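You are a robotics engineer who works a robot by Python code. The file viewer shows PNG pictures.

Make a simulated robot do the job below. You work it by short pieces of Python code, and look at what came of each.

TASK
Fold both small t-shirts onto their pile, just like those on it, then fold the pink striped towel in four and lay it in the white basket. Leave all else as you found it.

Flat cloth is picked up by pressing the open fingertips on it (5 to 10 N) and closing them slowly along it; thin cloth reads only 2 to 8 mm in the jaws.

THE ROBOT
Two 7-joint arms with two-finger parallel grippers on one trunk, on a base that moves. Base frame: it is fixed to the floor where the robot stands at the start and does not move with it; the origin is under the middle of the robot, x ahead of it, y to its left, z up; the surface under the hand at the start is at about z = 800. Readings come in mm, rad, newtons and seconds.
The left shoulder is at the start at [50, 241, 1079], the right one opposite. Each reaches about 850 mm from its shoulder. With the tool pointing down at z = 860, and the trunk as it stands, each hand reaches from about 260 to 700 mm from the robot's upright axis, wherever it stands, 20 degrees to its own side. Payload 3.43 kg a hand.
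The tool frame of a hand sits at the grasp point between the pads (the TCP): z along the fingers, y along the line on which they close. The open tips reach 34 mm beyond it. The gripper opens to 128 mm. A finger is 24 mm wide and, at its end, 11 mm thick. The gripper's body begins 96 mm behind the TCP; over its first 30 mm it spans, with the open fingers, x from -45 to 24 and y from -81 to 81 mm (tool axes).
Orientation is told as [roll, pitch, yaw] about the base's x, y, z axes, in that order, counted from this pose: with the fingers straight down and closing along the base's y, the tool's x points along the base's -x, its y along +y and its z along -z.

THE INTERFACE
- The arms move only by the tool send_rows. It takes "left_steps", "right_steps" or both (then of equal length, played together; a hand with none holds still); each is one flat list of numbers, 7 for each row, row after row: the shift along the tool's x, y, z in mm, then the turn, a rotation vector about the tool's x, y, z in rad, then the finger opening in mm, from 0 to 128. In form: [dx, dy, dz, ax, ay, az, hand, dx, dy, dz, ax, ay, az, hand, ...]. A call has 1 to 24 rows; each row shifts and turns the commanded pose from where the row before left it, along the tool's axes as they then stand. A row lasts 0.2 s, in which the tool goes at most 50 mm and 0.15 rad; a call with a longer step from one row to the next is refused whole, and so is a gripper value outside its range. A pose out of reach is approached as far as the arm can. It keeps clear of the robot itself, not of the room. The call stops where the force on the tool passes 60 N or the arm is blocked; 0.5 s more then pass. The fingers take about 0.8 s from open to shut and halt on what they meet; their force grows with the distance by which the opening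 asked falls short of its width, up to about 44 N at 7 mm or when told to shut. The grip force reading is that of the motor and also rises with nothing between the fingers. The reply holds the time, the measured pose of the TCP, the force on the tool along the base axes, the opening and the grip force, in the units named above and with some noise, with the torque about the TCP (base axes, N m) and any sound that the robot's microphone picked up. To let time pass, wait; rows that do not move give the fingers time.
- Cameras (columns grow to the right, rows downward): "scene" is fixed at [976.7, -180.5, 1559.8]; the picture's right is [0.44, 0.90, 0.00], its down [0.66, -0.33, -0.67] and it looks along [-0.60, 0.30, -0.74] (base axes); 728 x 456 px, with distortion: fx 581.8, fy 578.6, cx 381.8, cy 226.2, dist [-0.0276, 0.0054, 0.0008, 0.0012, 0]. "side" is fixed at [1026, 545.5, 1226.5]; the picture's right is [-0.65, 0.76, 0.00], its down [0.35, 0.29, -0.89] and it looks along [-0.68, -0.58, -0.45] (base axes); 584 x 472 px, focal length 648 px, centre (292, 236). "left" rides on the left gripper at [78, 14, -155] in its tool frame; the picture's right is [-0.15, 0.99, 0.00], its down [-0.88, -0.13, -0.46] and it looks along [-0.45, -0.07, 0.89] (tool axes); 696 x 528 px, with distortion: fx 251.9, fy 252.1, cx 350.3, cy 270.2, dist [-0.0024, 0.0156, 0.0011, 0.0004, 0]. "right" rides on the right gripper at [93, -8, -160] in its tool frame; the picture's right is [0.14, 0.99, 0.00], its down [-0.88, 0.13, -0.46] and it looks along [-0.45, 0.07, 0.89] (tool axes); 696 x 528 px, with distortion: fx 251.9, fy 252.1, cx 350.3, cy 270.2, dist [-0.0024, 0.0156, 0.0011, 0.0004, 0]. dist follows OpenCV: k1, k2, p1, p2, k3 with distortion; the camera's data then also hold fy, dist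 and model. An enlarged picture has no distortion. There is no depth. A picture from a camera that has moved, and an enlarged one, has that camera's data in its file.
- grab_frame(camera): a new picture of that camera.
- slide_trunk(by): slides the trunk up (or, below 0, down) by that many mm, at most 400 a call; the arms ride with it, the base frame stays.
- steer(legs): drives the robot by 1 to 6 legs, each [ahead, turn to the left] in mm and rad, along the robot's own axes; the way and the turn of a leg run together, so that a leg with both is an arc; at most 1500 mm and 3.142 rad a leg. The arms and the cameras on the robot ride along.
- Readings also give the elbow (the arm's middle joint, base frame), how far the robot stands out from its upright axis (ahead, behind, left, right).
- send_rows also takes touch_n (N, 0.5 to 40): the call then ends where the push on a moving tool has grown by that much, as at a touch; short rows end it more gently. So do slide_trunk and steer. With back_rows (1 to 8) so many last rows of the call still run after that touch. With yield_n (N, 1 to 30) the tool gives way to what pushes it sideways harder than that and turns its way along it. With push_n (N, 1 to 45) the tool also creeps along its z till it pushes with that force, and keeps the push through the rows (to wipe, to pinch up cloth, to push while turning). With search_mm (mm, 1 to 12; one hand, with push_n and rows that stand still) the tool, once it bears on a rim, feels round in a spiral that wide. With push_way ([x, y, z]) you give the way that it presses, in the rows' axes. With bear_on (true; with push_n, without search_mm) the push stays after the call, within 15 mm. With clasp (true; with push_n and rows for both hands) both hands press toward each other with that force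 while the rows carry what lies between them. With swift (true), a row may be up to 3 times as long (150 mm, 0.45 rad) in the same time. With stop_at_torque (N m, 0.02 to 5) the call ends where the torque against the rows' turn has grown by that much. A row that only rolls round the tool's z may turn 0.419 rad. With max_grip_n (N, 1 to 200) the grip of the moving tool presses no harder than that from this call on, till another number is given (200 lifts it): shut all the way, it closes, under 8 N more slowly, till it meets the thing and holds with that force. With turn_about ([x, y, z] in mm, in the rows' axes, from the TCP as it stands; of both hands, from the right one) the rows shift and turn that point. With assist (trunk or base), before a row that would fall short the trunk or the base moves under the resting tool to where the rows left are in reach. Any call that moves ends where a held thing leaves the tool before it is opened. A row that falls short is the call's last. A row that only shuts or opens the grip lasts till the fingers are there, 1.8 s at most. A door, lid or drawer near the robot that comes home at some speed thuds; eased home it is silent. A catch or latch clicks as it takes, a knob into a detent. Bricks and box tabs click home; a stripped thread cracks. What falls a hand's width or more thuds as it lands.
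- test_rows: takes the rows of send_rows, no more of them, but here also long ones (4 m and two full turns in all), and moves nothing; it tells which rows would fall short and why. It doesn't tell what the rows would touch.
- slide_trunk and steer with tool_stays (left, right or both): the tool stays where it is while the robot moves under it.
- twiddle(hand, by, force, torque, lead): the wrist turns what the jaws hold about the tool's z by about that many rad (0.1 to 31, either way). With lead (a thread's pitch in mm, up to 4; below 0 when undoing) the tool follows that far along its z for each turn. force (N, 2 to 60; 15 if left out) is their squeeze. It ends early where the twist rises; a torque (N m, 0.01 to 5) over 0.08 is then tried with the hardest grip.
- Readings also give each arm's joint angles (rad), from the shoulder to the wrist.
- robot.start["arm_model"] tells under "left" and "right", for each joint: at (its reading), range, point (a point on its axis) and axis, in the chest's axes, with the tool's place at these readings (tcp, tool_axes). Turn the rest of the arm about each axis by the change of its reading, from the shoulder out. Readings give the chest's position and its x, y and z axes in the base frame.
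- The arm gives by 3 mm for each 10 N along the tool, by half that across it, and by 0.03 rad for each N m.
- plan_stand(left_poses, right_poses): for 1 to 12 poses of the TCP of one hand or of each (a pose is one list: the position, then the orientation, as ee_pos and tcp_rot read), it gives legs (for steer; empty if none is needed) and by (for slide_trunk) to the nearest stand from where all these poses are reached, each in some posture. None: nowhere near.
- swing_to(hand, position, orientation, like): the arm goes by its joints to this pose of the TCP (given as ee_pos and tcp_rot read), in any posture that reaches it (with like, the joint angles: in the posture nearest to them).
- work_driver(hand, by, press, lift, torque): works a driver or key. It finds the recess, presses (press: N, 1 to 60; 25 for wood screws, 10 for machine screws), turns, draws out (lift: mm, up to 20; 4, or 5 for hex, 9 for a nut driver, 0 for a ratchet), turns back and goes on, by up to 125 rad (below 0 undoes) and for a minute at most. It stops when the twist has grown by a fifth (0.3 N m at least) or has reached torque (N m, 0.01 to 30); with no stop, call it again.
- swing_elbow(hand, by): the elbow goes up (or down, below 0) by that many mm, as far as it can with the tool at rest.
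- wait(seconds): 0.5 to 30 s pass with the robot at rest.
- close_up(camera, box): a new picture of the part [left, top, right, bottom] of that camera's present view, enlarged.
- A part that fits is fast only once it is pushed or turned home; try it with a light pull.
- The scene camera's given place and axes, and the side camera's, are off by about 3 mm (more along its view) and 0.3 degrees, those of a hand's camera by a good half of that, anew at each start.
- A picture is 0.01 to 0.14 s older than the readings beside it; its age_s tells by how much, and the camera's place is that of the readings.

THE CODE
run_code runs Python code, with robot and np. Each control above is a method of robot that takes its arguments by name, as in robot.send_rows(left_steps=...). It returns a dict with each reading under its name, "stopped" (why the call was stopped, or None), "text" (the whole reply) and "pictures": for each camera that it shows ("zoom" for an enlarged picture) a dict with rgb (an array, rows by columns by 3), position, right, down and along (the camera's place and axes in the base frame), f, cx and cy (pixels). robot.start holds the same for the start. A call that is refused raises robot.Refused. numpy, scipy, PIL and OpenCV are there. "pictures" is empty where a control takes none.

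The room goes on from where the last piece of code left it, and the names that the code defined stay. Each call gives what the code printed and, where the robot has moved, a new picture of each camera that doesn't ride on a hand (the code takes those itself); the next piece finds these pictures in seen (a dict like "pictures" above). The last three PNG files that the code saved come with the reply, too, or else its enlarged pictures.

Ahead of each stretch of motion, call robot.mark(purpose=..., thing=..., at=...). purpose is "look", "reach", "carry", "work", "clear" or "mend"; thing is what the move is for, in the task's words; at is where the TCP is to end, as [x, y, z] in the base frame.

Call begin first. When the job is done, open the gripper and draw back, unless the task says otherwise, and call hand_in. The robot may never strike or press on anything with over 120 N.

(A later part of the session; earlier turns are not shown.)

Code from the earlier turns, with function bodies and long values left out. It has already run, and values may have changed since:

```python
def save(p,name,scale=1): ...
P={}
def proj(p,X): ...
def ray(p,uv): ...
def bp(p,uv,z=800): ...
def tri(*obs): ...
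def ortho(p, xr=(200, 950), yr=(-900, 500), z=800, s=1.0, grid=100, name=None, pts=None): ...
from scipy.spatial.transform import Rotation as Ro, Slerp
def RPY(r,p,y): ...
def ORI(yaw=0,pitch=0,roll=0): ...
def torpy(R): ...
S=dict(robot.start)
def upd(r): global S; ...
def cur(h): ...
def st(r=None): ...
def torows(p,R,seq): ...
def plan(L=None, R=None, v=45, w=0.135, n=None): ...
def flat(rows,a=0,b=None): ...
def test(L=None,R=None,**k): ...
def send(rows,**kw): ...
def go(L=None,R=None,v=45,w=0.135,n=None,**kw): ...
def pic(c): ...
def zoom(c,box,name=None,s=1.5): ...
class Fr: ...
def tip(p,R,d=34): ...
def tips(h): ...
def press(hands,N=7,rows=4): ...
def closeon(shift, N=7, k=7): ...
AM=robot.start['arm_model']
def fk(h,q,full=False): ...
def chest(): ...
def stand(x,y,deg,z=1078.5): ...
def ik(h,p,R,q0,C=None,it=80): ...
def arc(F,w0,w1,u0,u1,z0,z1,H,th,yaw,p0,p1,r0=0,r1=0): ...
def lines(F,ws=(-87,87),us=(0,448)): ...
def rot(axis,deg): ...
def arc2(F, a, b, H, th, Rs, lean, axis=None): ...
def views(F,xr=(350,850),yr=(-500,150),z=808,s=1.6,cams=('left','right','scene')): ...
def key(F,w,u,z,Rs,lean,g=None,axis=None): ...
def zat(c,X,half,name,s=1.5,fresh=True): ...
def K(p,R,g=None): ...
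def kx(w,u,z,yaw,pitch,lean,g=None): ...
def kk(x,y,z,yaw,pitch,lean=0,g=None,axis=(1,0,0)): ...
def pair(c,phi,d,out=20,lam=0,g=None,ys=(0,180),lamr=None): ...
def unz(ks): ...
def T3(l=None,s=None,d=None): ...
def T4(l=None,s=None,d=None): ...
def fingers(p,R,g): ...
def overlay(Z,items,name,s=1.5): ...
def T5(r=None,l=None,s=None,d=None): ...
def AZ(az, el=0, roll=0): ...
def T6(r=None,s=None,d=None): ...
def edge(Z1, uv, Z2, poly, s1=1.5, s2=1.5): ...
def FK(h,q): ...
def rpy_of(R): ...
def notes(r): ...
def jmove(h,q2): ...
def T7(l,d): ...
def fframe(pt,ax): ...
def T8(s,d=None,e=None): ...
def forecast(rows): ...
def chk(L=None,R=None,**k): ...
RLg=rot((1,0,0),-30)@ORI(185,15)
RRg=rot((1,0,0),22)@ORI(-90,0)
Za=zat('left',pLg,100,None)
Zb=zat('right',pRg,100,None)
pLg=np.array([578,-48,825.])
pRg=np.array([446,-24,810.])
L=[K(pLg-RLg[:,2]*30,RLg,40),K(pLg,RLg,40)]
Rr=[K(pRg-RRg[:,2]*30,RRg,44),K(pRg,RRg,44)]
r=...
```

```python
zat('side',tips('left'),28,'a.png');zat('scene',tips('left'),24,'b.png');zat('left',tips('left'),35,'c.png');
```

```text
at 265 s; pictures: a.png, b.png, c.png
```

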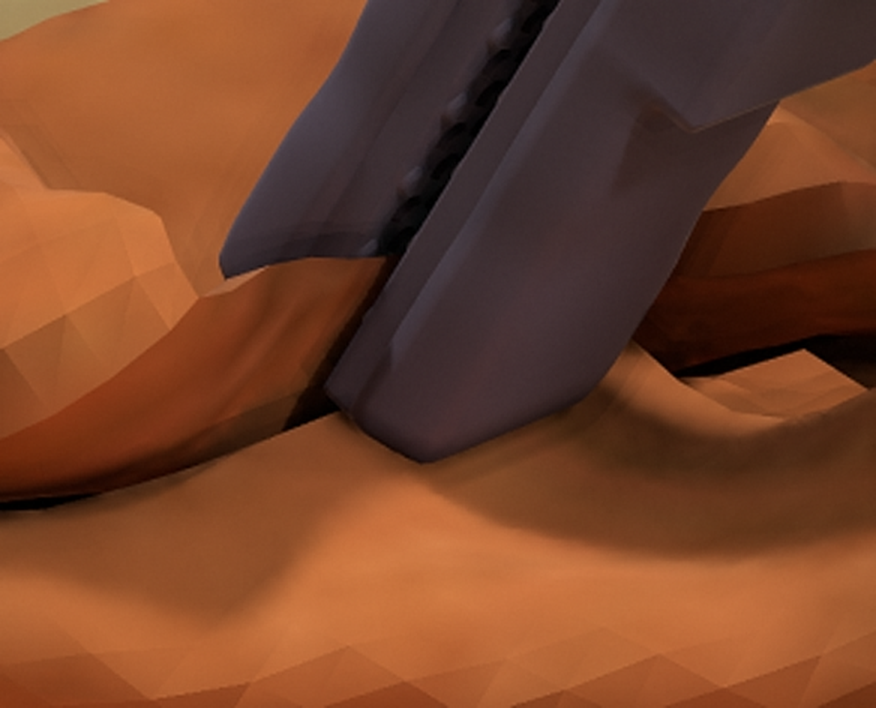

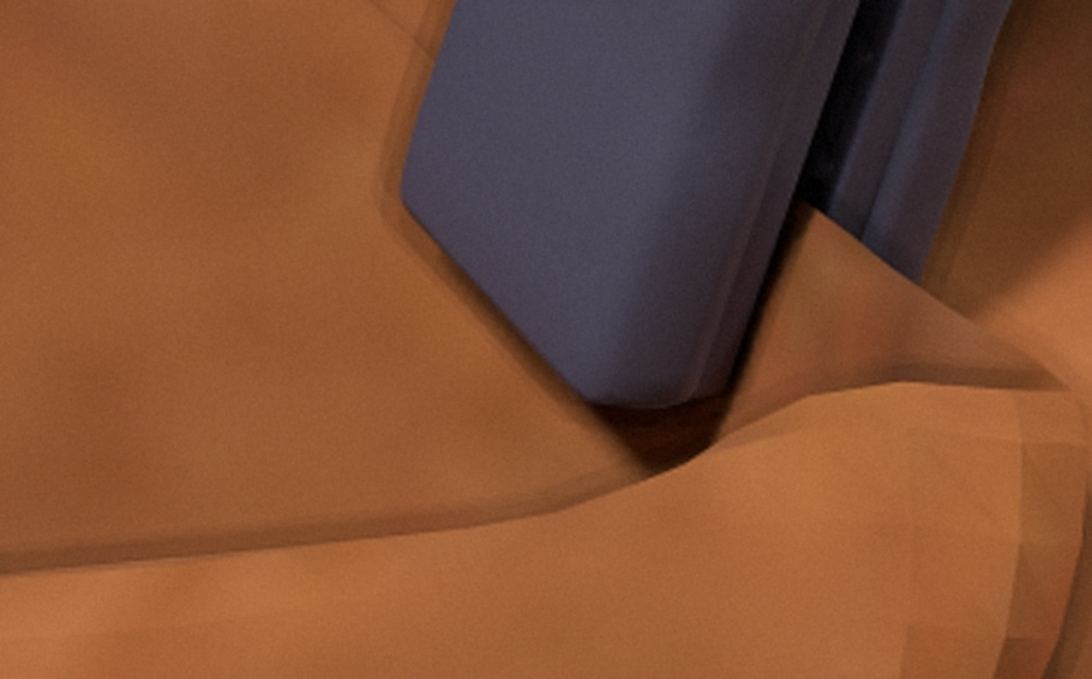

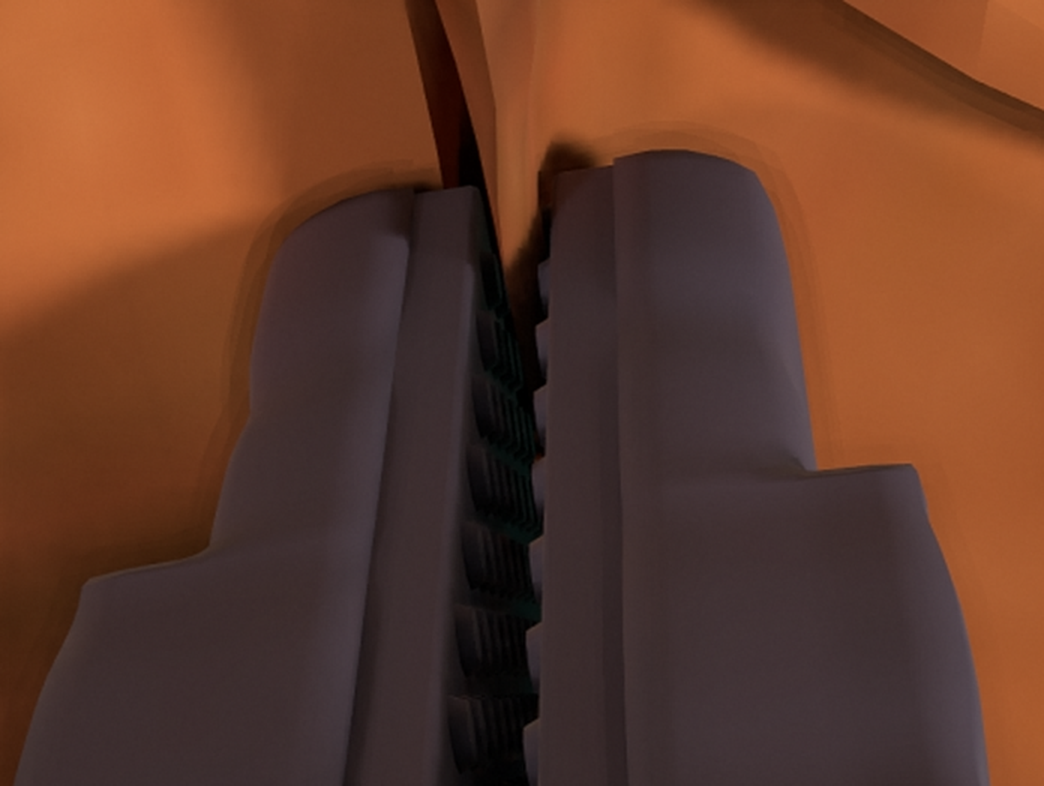

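```python
def RR_(yaw,pitch,lean): return rot((1,0,0),lean)@ORI(yaw,pitch)
L=[K((590,-45,900),RR_(183,15,-22),0),K((605,-15,1050),RR_(180,15,-8),0),K((615,30,1235),RR_(180,18,10),0)]
Rr=[K((445,-30,890),RR_(-62,0,22),0),K((422,-15,1050),RR_(-20,0,24),0),K((415,30,1235),RR_(0,0,28),0)]
if chk(L,Rr,v=[25,40,42]):
    robot.mark(purpose='work',thing='orange t-shirt',at=[float(v) for v in L[-1][0]])
    r=go(L,Rr,v=[25,40,42]);notes(r);st()
    zat('side',(515,30,1000),230,'a.png');zat('scene',(515,30,1050),200,'b.png')
```

```text
15 rows; every row is in reach
   left lowest elbow (0, array([ 256.,  220., 1116.])) limit margin (np.float64(0.18), 'j6', 14) q end [ 2.07  0.21 -1.46  0.97 -1.59  1.83  0.45]
   right lowest elbow (0, array([ 483., -416., 1156.])) limit margin (np.float64(0.4), 'j2', 14) q end [ 2.05 -0.   -1.27  1.29 -1.22  1.48 -1.44]
  ! left joints allow a turn about the tool's z of: [3.316, -2.443]
  ! right joints allow a turn about the tool's z of: [1.571, -1.571]
  ! stops so far: 2
t 268.2 stop None base [65.3, -241.3, 0.27] chest [67.2, -242.3, 1202.4]
  left [ 604.6   24.7 1266.8] rpy [-10.4  17.6 176.9] F [-2.7  1.4 -0.6] w 2.3 gf 43.9 elb [299.0, 118.0, 1351.0] q [ 2.07  0.21 -1.44  0.96 -1.6   1.84  0.44]
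  right [ 414.    15.  1263.7] rpy [27.8 -0.1 -0.2] F [-0.6 -0.3 -0.6] w 3.0 gf 32.0 elb [436.0, -369.0, 1350.0] q [ 2.05 -0.01 -1.26  1.29 -1.24  1.49 -1.43]
at 270 s; pictures: scene, side, a.png, b.png
```

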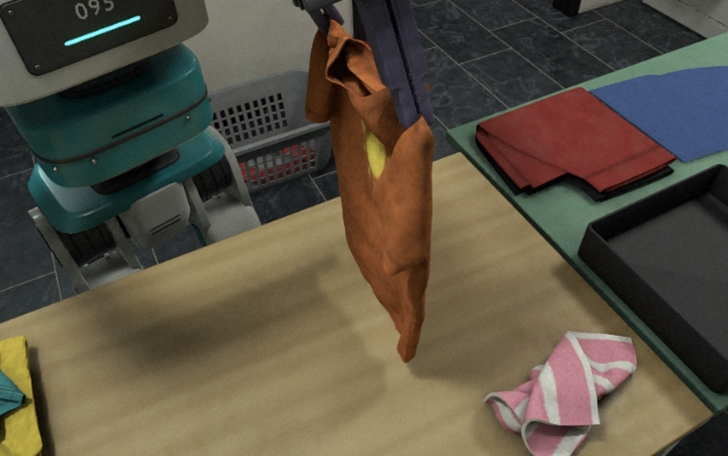

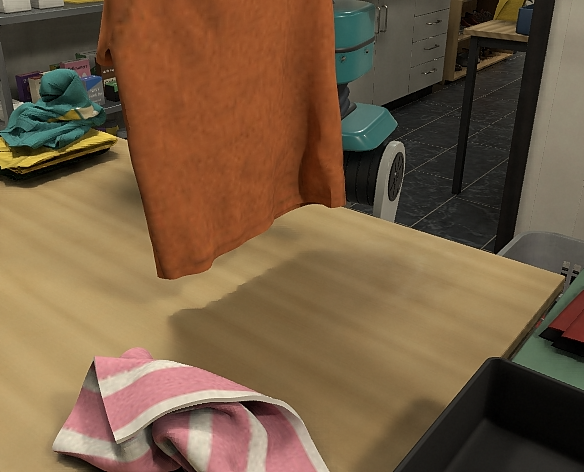

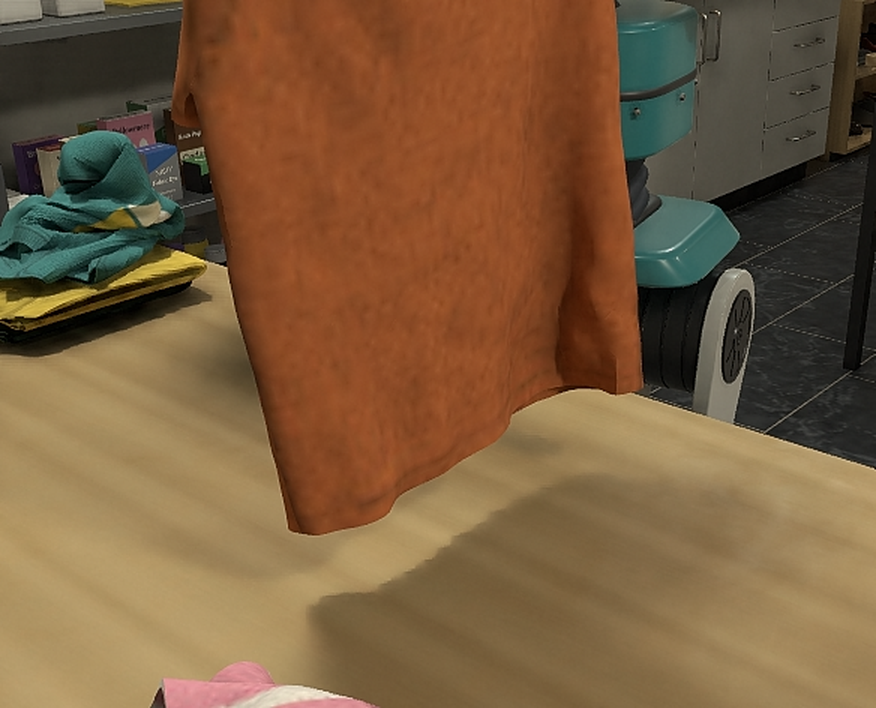

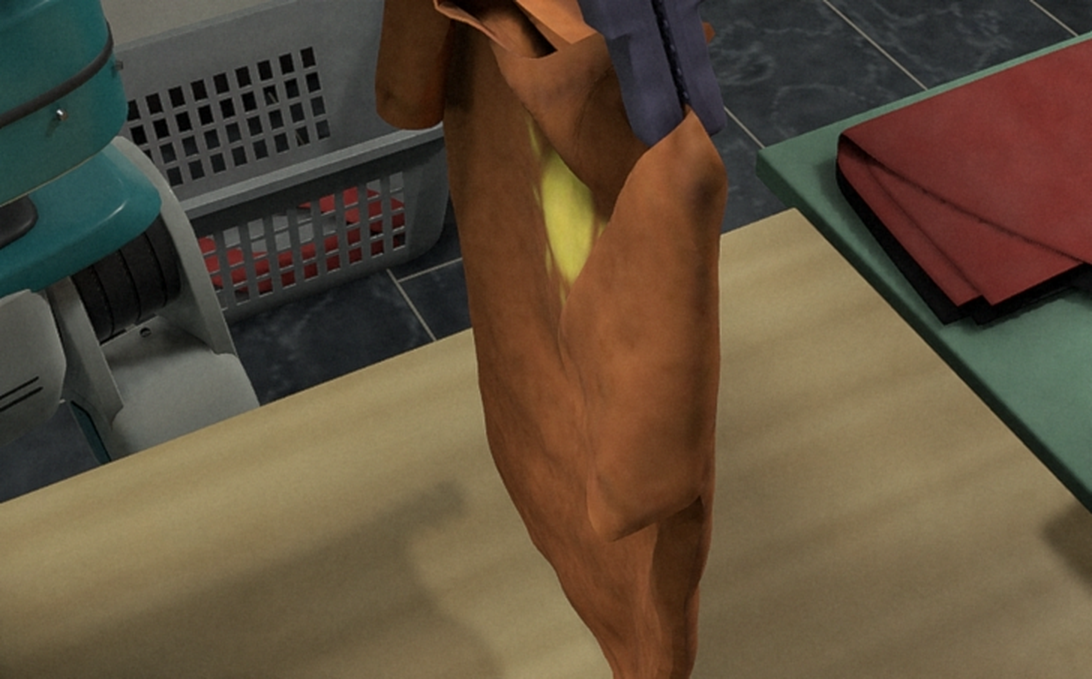

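```python
save(pic('left'),'a.png',1.6);save(pic('right'),'b.png',1.6);Zc=zoom('scene',[250,0,490,150],'c.png')
S1=pic('scene');S2=pic('side')
print('hem far',tri((S1,(407,361)),(S2,(160,277))),'hem near',tri((S2,(344,207)),(S1,(347,238))))
```

```text
hem far (array([640.5,  24.3, 854.6]), [3.0, 3.0]) hem near (array([363.9,  59.2, 839.8]), [18.2, 18.2])
at 270 s; pictures: a.png, b.png, c.png
```

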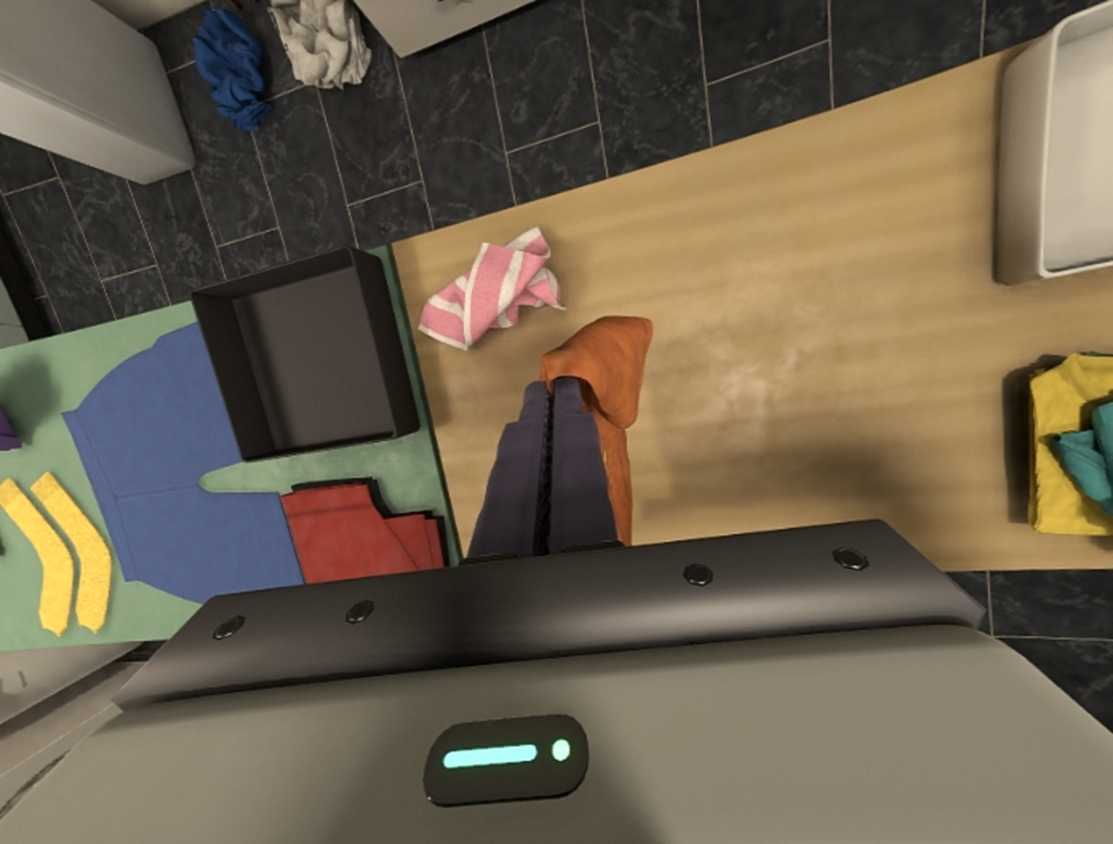

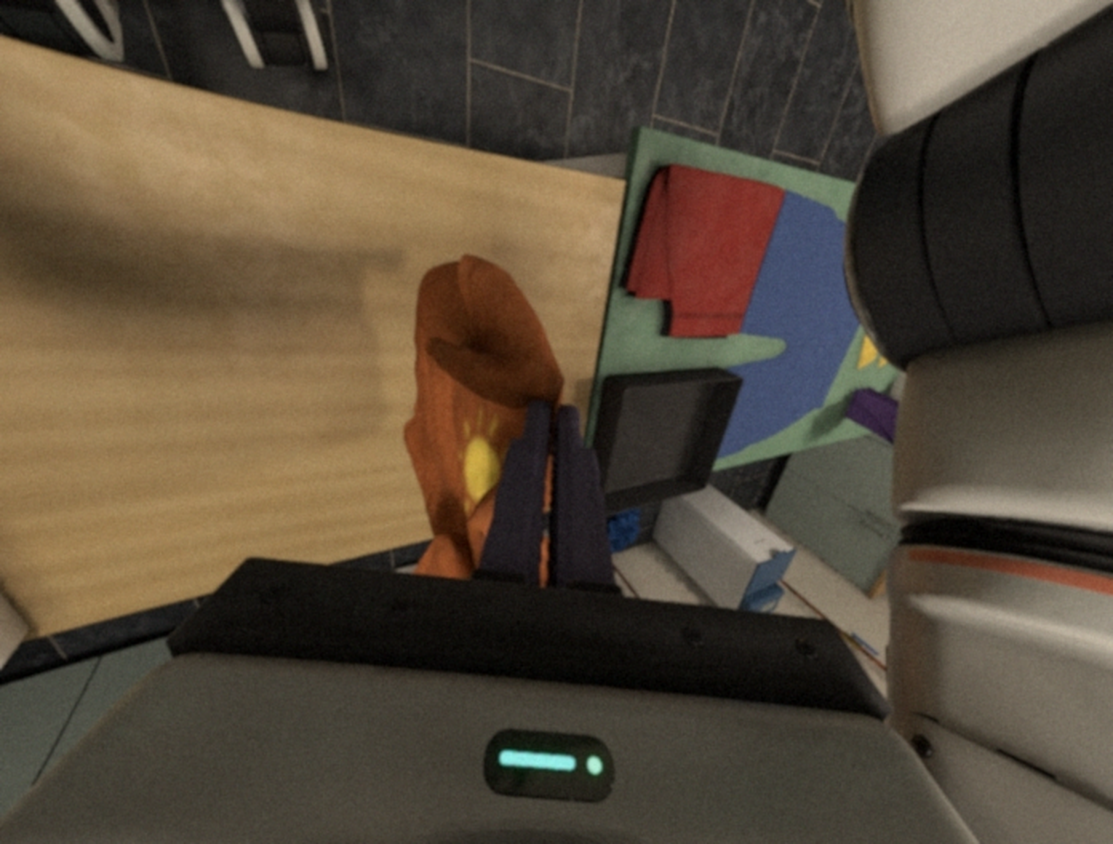

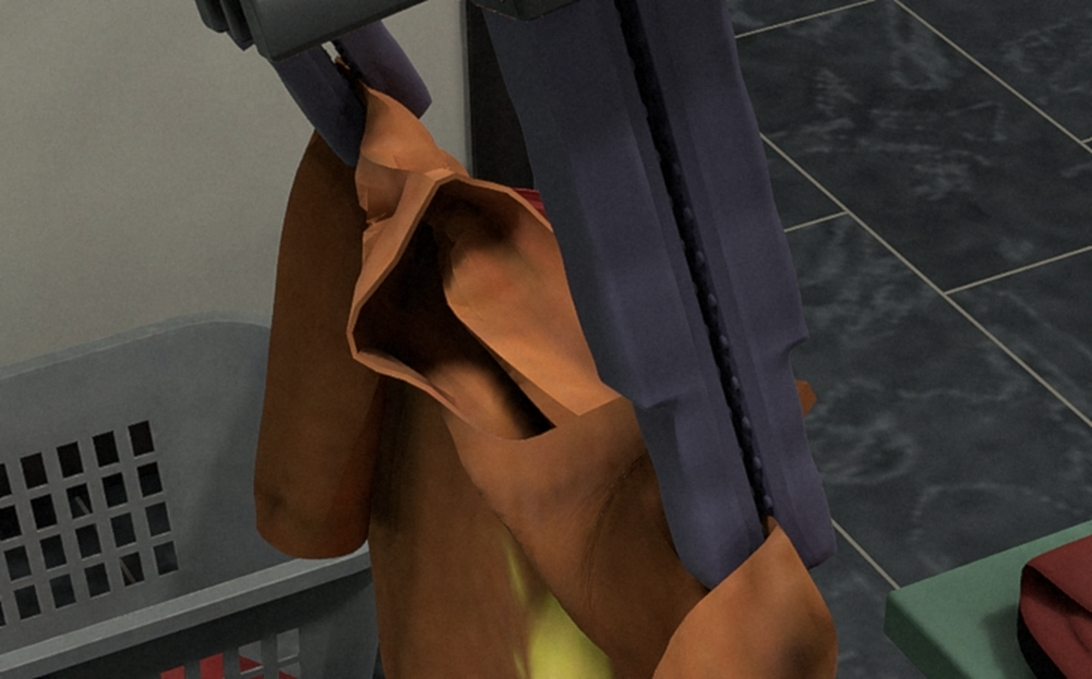

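```python
def RW(yaw,fwd,lean): return rot((1,0,0),lean)@rot((0,1,0),-fwd)@ORI(yaw)   # fwd>0: fingers toward +x; lean>0: fingers toward +y
print(RW(180,18,10).round(2),cur('left')[1].round(2))
L=[K((620,30,1230),RW(240,20,-12),0)];Rr=[K((410,30,1230),RW(-60,-5,25),0)]
if chk(L,Rr):
    robot.mark(purpose='work',thing='orange t-shirt',at=[float(v) for v in L[-1][0]])
    r=go(L,Rr);notes(r);st()
    save(pic('left'),'a.png',1.6);save(pic('right'),'b.png',1.6);Zc=zoom('scene',[220,0,520,300],'c.png')
```

```text
[[ 0.95 -0.    0.31]
 [-0.05 -0.98  0.17]
 [ 0.3  -0.17 -0.94]] [[ 0.95  0.    0.31]
 [-0.05 -0.99  0.16]
 [ 0.3  -0.17 -0.94]]
10 rows; every row is in reach
   left lowest elbow (9, array([ 287.,  169., 1320.])) limit margin (np.float64(0.16), 'j6', 0) q end [ 1.96  0.38 -1.29  0.99 -1.44  1.72  1.52]
   right lowest elbow (0, array([ 435., -367., 1351.])) limit margin (np.float64(0.36), 'j2', 8) q end [ 2.09 -0.04 -1.34  1.17 -1.08  1.5  -0.49]
  ! left joints allow a turn about the tool's z of: [4.538, -1.396]
  ! right joints allow a turn about the tool's z of: [4.189, -2.443]
  ! stops so far: 2
t 272.7 stop None base [65.3, -241.3, 0.27] chest [66.9, -242.4, 1204.0]
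  left [ 608.    36.8 1261.7] rpy [  23.3   -0.6 -117.8] F [-1.5  0.6  0. ] w 2.3 gf 44.0 elb [286.0, 170.0, 1321.0] q [ 1.96  0.39 -1.29  1.   -1.44  1.71  1.52]
  right [ 412.9   15.5 1260.7] rpy [  9.2  23.8 -56.8] F [-1.8 -2.8 -1.3] w 3.0 gf 31.6 elb [428.0, -363.0, 1361.0] q [ 2.09 -0.03 -1.35  1.18 -1.07  1.49 -0.49]
at 274 s; pictures: scene, side, a.png, b.png, c.png
```

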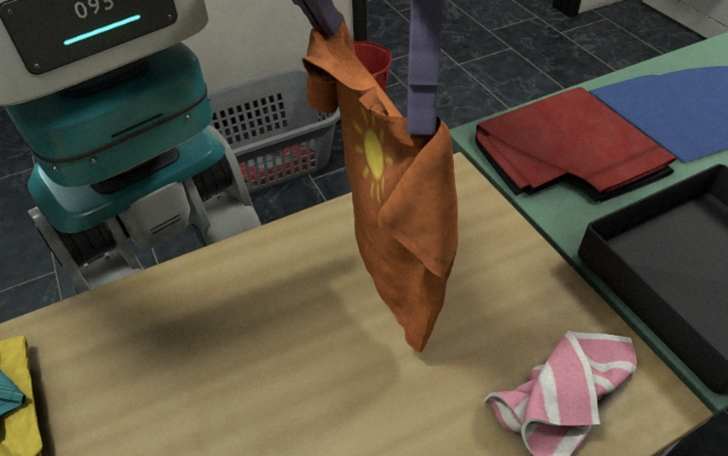

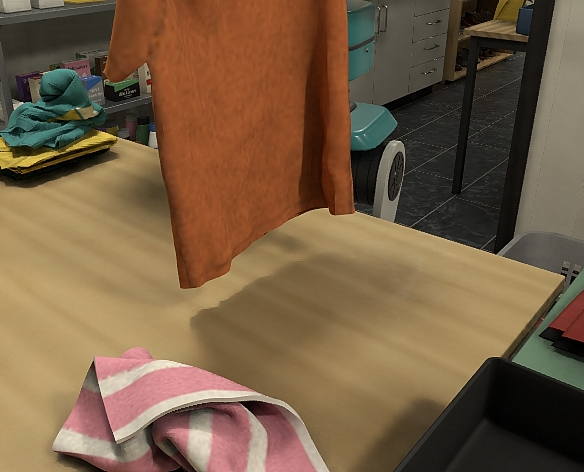

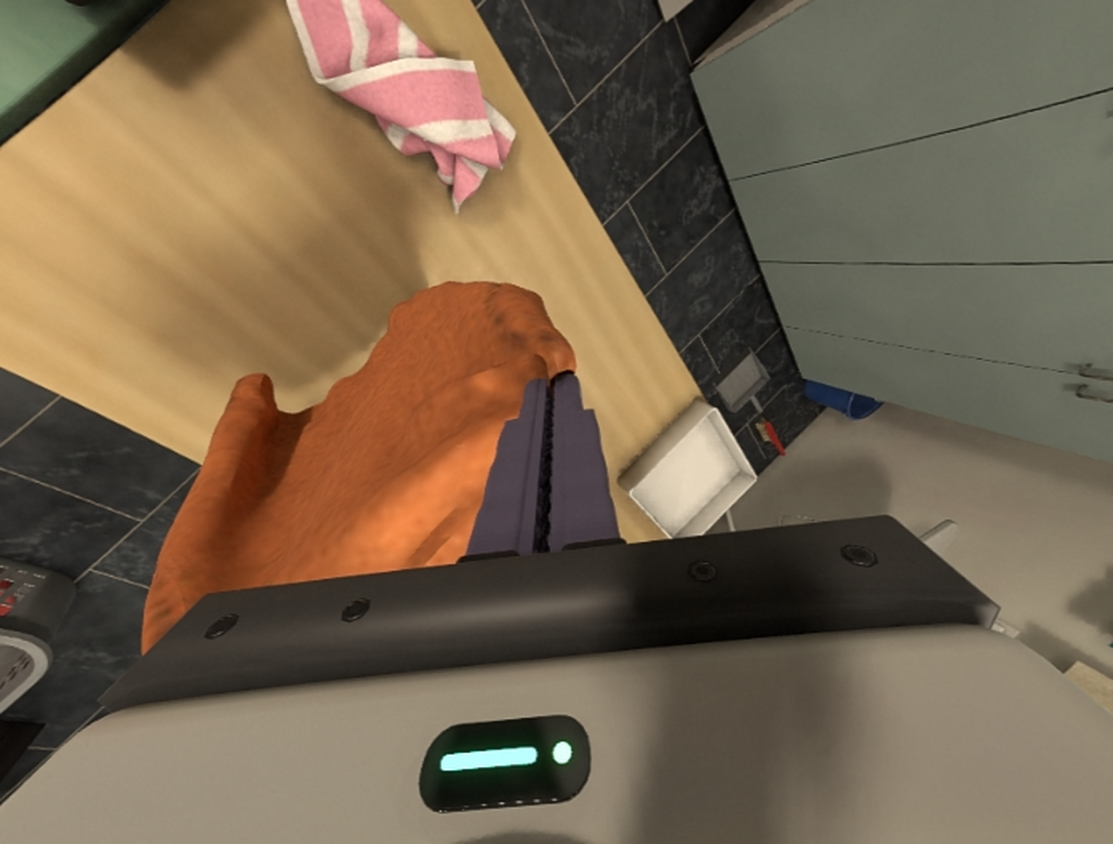

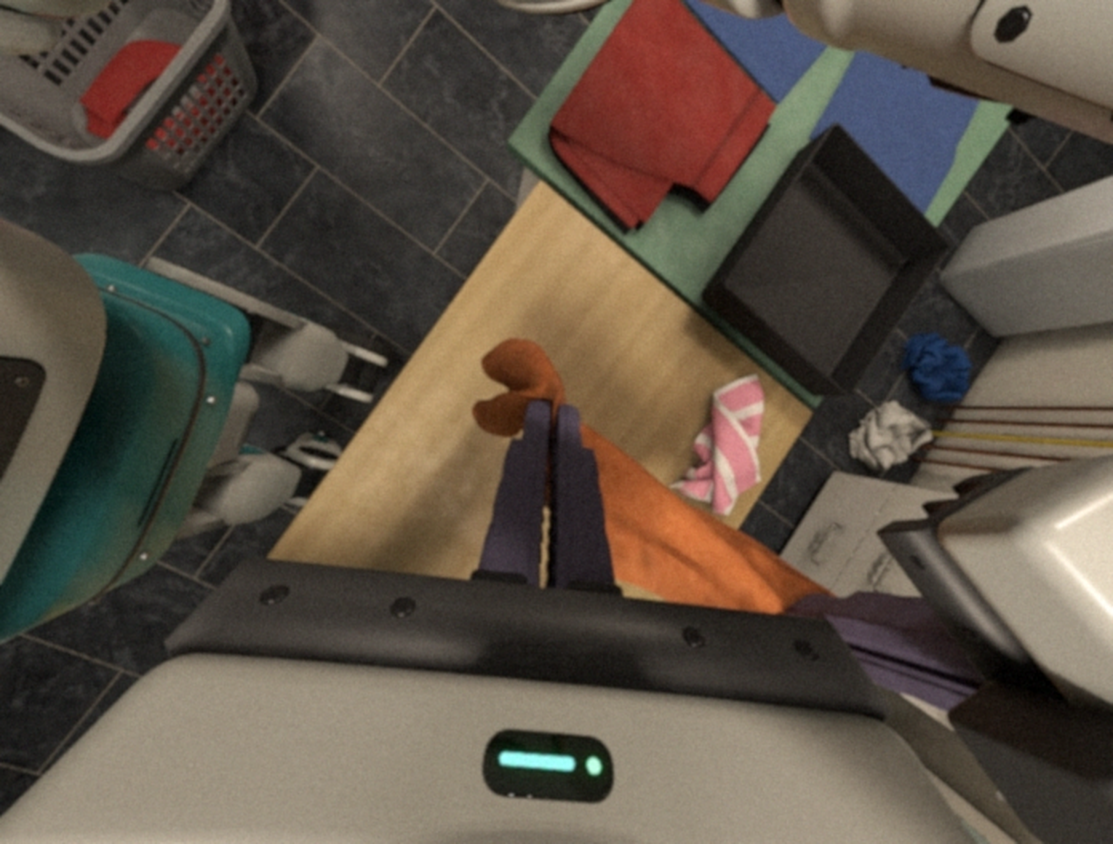

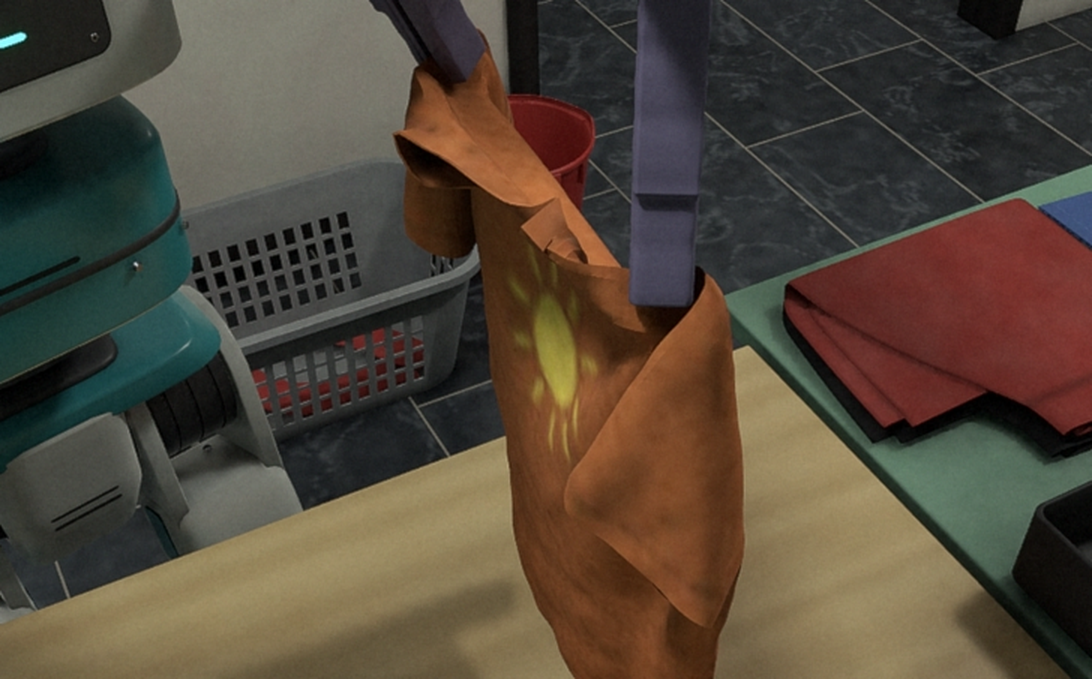

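```python
def two(y,z,lean,tw,d=210,xc=512,fl=20,fr=0,g=0,leanl=None):
    return K((xc+d/2,y,z),rot((1,0,0),lean if leanl is None else leanl)@rot((0,1,0),-fl)@ORI(180+tw),g),K((xc-d/2,y,z),rot((1,0,0),lean)@rot((0,1,0),-fr)@ORI(-tw),g)
ks=[two(80,1200,32,30,leanl=0),two(42,1174,35,25,leanl=12),two(-20,1125,38,20,leanl=25),two(-90,1062,40,20,leanl=35)]
L,Rr=unz(ks)
if chk(L,Rr,v=[30,25,35,35]):
    robot.mark(purpose='work',thing='orange t-shirt',at=[float(v) for v in L[-1][0]])
    r=go(L,Rr,v=[30,25,35,35]);notes(r);st()
    zat('side',(515,-30,930),200,'a.png');zat('scene',(515,-30,950),180,'b.png')
```

```text
14 rows; every row is in reach
   left lowest elbow (13, array([ 351.,   10., 1284.])) limit margin (np.float64(0.21), 'j6', 13) q end [ 1.85 -0.17 -1.73  1.15 -1.87  1.8   1.2 ]
   right lowest elbow (13, array([ 472., -556., 1247.])) limit margin (np.float64(0.3), 'j4', 13) q end [ 1.73  0.64 -1.49  2.21 -1.59  0.96 -0.87]
  ! left joints allow a turn about the tool's z of: [4.189, -1.745]
  ! right joints allow a turn about the tool's z of: [1.396, -2.094]
  ! stops so far: 2
t 277.2 stop None base [65.3, -241.3, 0.27] chest [66.9, -242.1, 1203.2]
  left [ 604.5 -108.1 1088.2] rpy [ -29.8   27.5 -173.8] F [-3.3  0.8 -0.1] w 2.3 gf 44.3 elb [350.0, 10.0, 1286.0] q [ 1.86 -0.17 -1.74  1.15 -1.85  1.79  1.21]
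  right [ 406.8 -111.9 1087.6] rpy [ 38.   13.  -15.5] F [ 1.4 -1.3  0.9] w 3.0 gf 31.2 elb [472.0, -556.0, 1244.0] q [ 1.72  0.64 -1.48  2.21 -1.58  0.97 -0.88]
at 279 s; pictures: scene, side, a.png, b.png
```

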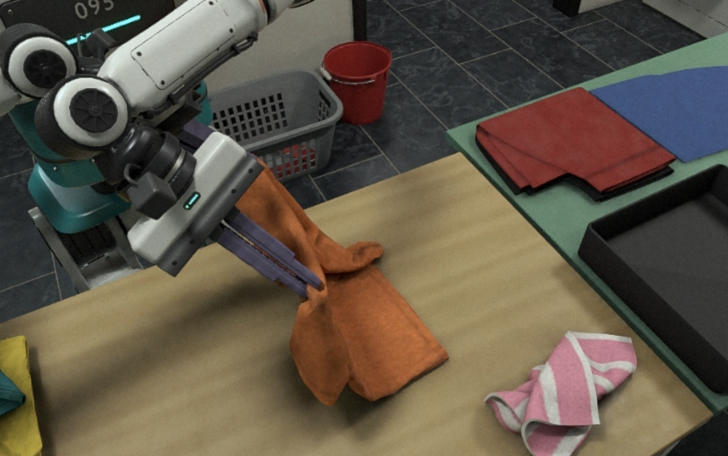

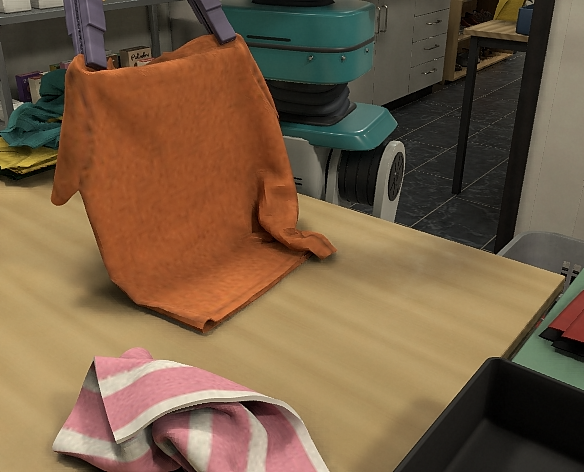

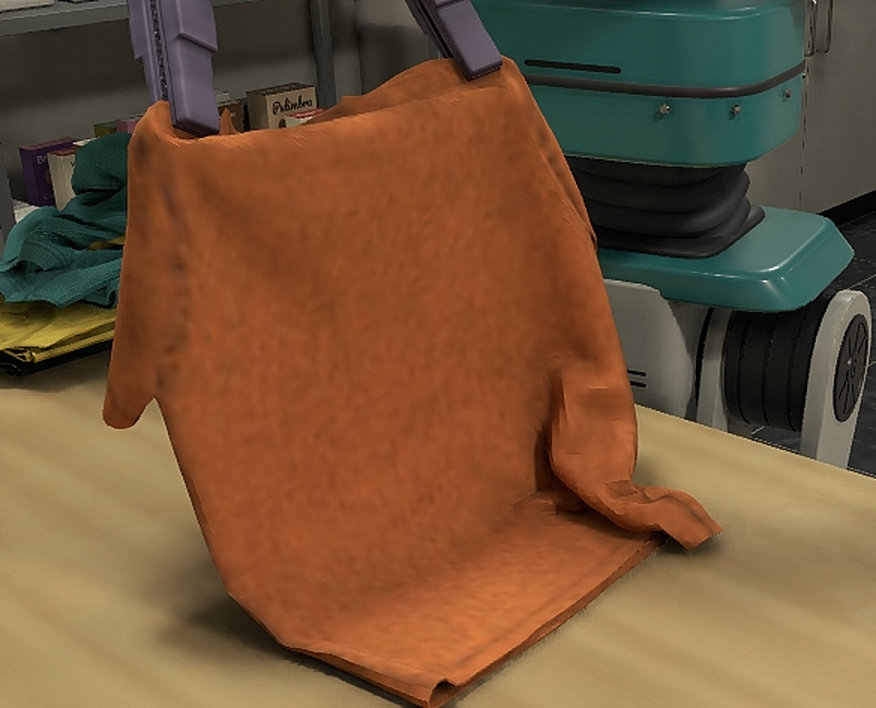

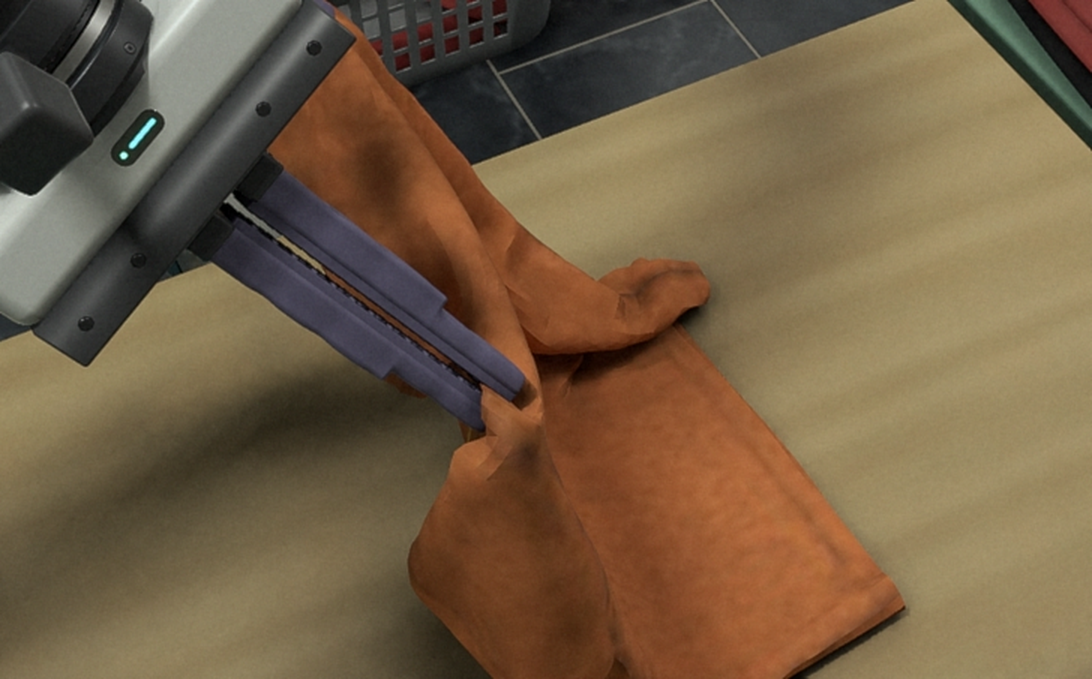

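```python
def feas(ks,deg,z=1203,xy=(66,-242)):
    out=[]
    for j,h in enumerate(('left','right')):
        q=np.array(S[h+'_joint angles']);rg=np.array(AM[h]['range']);o=[]
        for k in ks:
            q,e1,e2=ik(h,k[j][0],k[j][1],q,stand(xy[0],xy[1],deg,z));m=np.minimum(q-rg[:,0],rg[:,1]-q)
            o.append('%d/%.2f j%d'%(e1+e2*300,m.min(),m.argmin()+1))
        out.append(h+' '+' | '.join(o))
    print(deg,z,*out,sep='\n   ')
kk_=[two(-90,1062,40,20,leanl=35),two(-200,960,40,20,fl=25),two(-300,820,35,5,fl=25)]
for d in(-8,-14,-20):feas(kk_,d)
```

```text
-8
   1203
   left 0/0.05 j6 | 0/0.13 j6 | 0/0.02 j2
   right 0/0.57 j2 | 0/0.44 j4 | 0/0.52 j4
-14
   1203
   left 0/0.02 j6 | 0/0.10 j6 | 0/0.18 j2
   right 0/0.45 j2 | 0/0.54 j4 | 0/0.61 j4
-20
   1203
   left 0/0.02 j6 | 0/0.11 j6 | 0/0.33 j2
   right 0/0.33 j2 | 0/0.64 j4 | 0/0.71 j4
at 279 s; pictures: none, as the robot has not moved
```

```python
robot.mark(purpose='work',thing='orange t-shirt',at=[float(v) for v in two(-200,965,40,20,fl=25)[0][0]])
r=upd(robot.steer(legs=[[0,-0.515]],tool_stays='both'));notes(r);st()
ks=[two(-150,1008,42,20,fl=24,leanl=35),two(-200,968,45,20,fl=27,leanl=38)]
L,Rr=unz(ks)
if not r['stopped'] and chk(L,Rr,v=30):
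    r=go(L,Rr,v=30);notes(r);st()
    zat('side',(515,-150,880),170,'a.png');save(pic('right'),'b.png',1.5);save(pic('left'),'c.png',1.5)
```

```text
! stops so far: 2
t 283.9 stop None base [69.6, -242.4, -0.239] chest [67.0, -242.3, 1203.1]
  left [ 603.2 -103.3 1088.1] rpy [ -29.9   27.3 -173.5] F [-1.2  3.3 -1.6] w 2.3 gf 44.1 elb [459.0, 62.0, 1291.0] q [ 1.91  0.56 -1.79  1.78 -1.77  2.    1.58]
  right [ 405.6 -108.  1087.3] rpy [ 38.1  12.7 -15.1] F [ 0.9 -1.8  1.2] w 3.0 gf 31.6 elb [361.0, -554.0, 1235.0] q [ 1.66  0.04 -1.45  1.75 -1.38  0.98 -1.34]
6 rows; every row is in reach
   left lowest elbow (5, array([ 478.,  -59., 1240.])) limit margin (np.float64(0.03), 'j6', 0) q end [ 1.71  0.17 -1.89  1.56 -1.92  1.91  1.75]
   right lowest elbow (5, array([ 304., -674., 1159.])) limit margin (np.float64(0.52), 'j4', 5) q end [ 1.41  0.47 -1.55  2.   -1.45  0.83 -1.61]
  ! left joints allow a turn about the tool's z of: [4.712, -1.222]
  ! right joints allow a turn about the tool's z of: [1.745, -1.396]
  ! stops so far: 2
t 285.7 stop None base [69.6, -242.4, -0.239] chest [67.0, -242.4, 1203.6]
  left [ 601.5 -219.1  991.7] rpy [ -32.9   33.1 -179.4] F [-2.1  3.4 -0.2] w 2.3 gf 44.6 elb [467.0, -77.0, 1283.0] q [ 1.86  0.1  -2.08  1.56 -1.74  1.74  1.8 ]
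  right [ 407.1 -224.5  991.9] rpy [ 43.1  14.1 -14.2] F [1.5 0.  0.9] w 3.0 gf 31.1 elb [304.0, -673.0, 1157.0] q [ 1.4   0.47 -1.54  1.99 -1.45  0.85 -1.62]
at 287 s; pictures: scene, side, a.png, b.png, c.png
```

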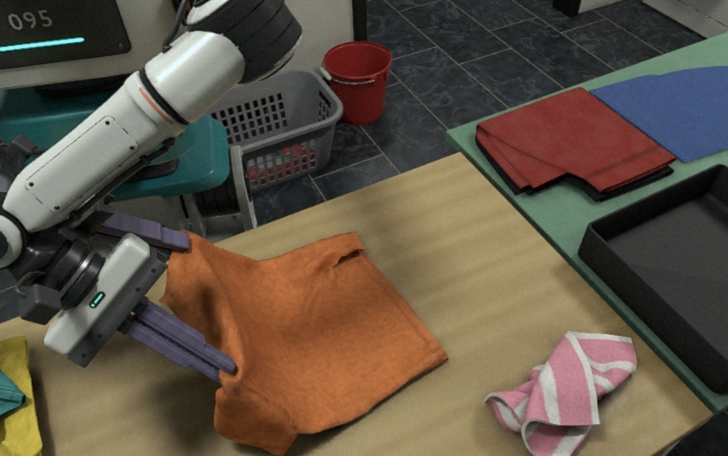

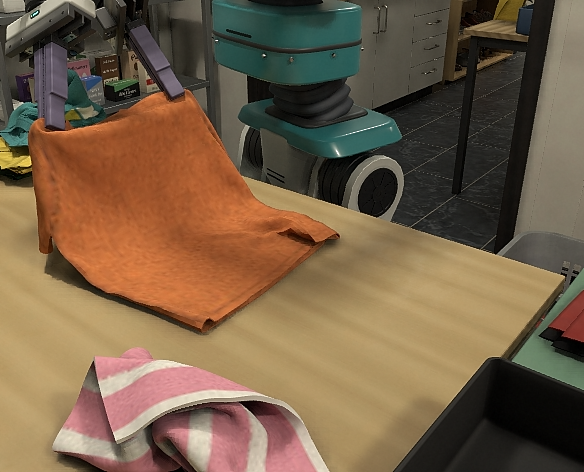

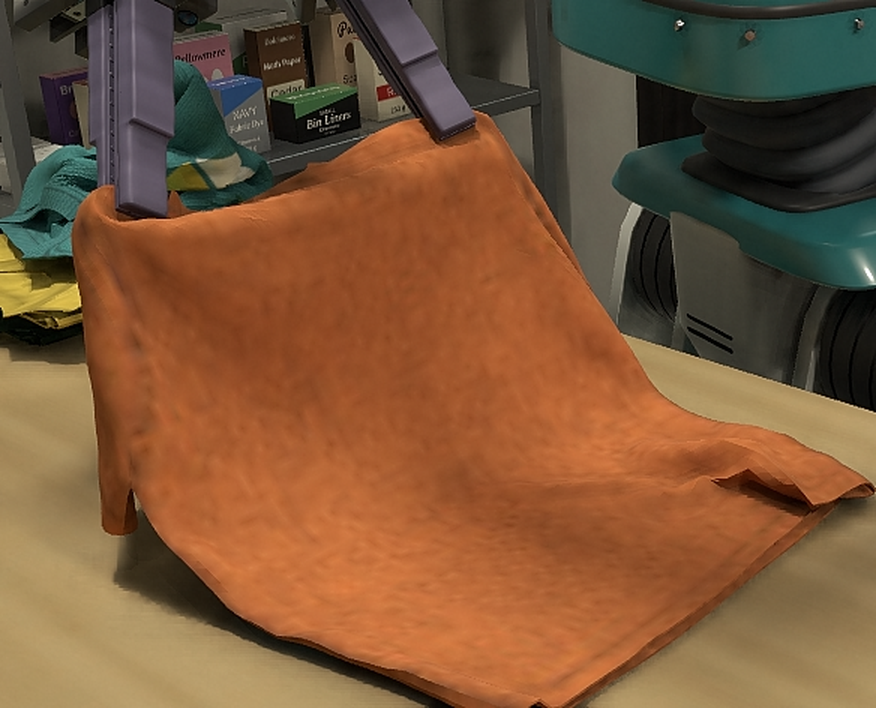

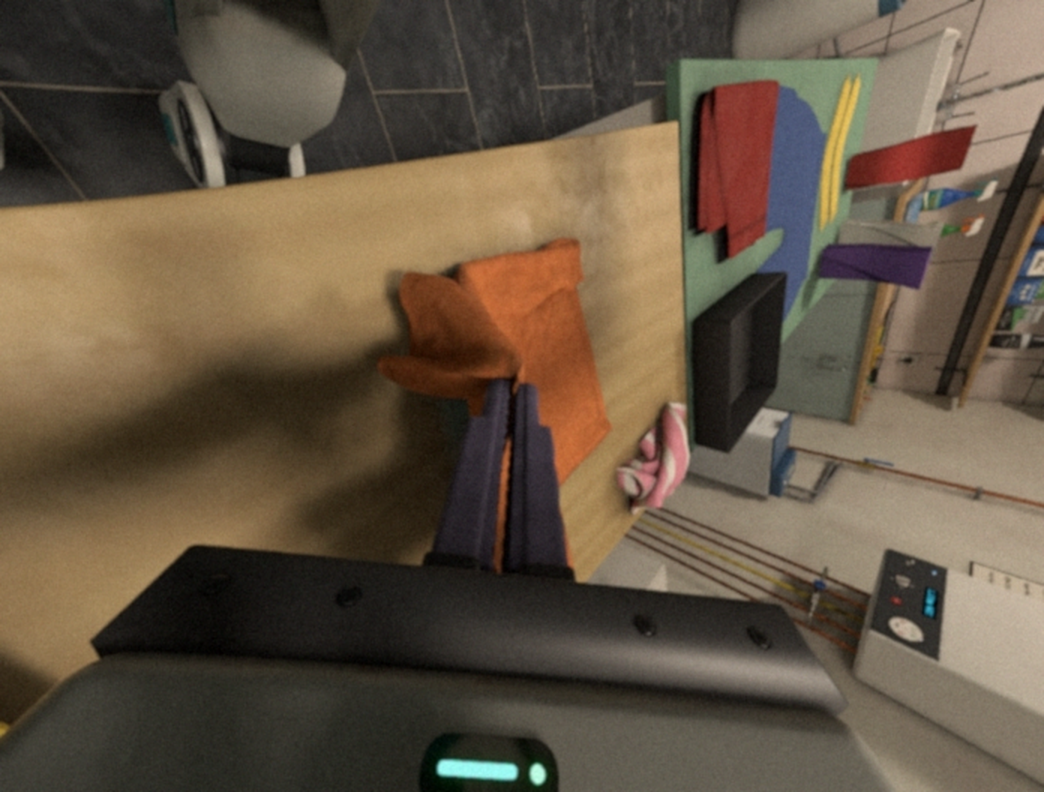

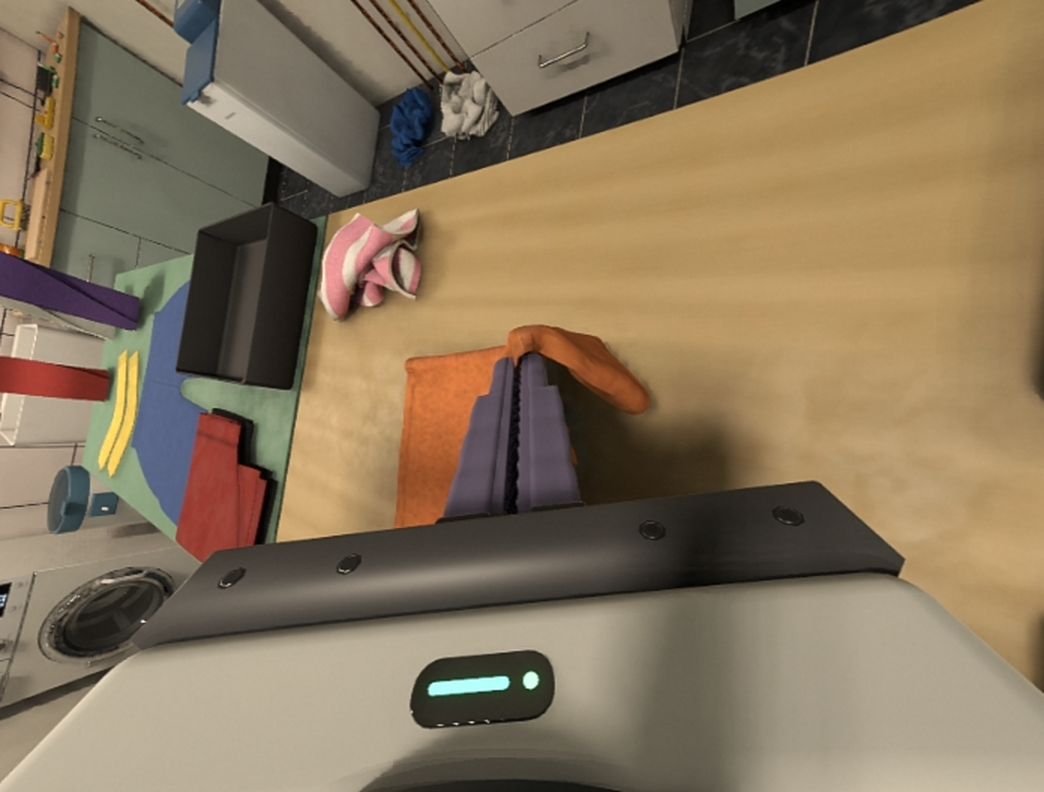

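```python
S1=pic('scene');S2=pic('side');S3=P['right'];S4=P['left']
print('far low',tri((S1,(284,454)),(S2,(46,253))))
print('far tip',tri((S1,(217,430)),(S4,(645/1.5,408/1.5))))
print('far armpit',tri((S1,(298,434)),(S2,(52,238))))
print('near tip',tri((S1,(163,303)),(S3,(380/1.5,366/1.5))))
print('hem far',bp(S1,(447,358),805),'hem near',bp(S1,(357,234),815))
zat('scene',(400,-200,890),70,'a.png');zat('right',(400,-200,890),100,'b.png');
```

```text
far low (array([ 674.2, -167.5,  830. ]), [0.9, 0.9])
far tip (array([ 616.2, -234.9,  848. ]), [2.1, 2.1])
far armpit (array([ 672.5, -144.5,  859.8]), [2.5, 2.5])
near tip (array([ 394., -239.,  863.]), [13.1, 13.1])
hem far [634.95573581  94.49265944 805.        ] hem near [364.33962227  75.18574292 815.        ]
at 287 s; pictures: a.png, b.png
```

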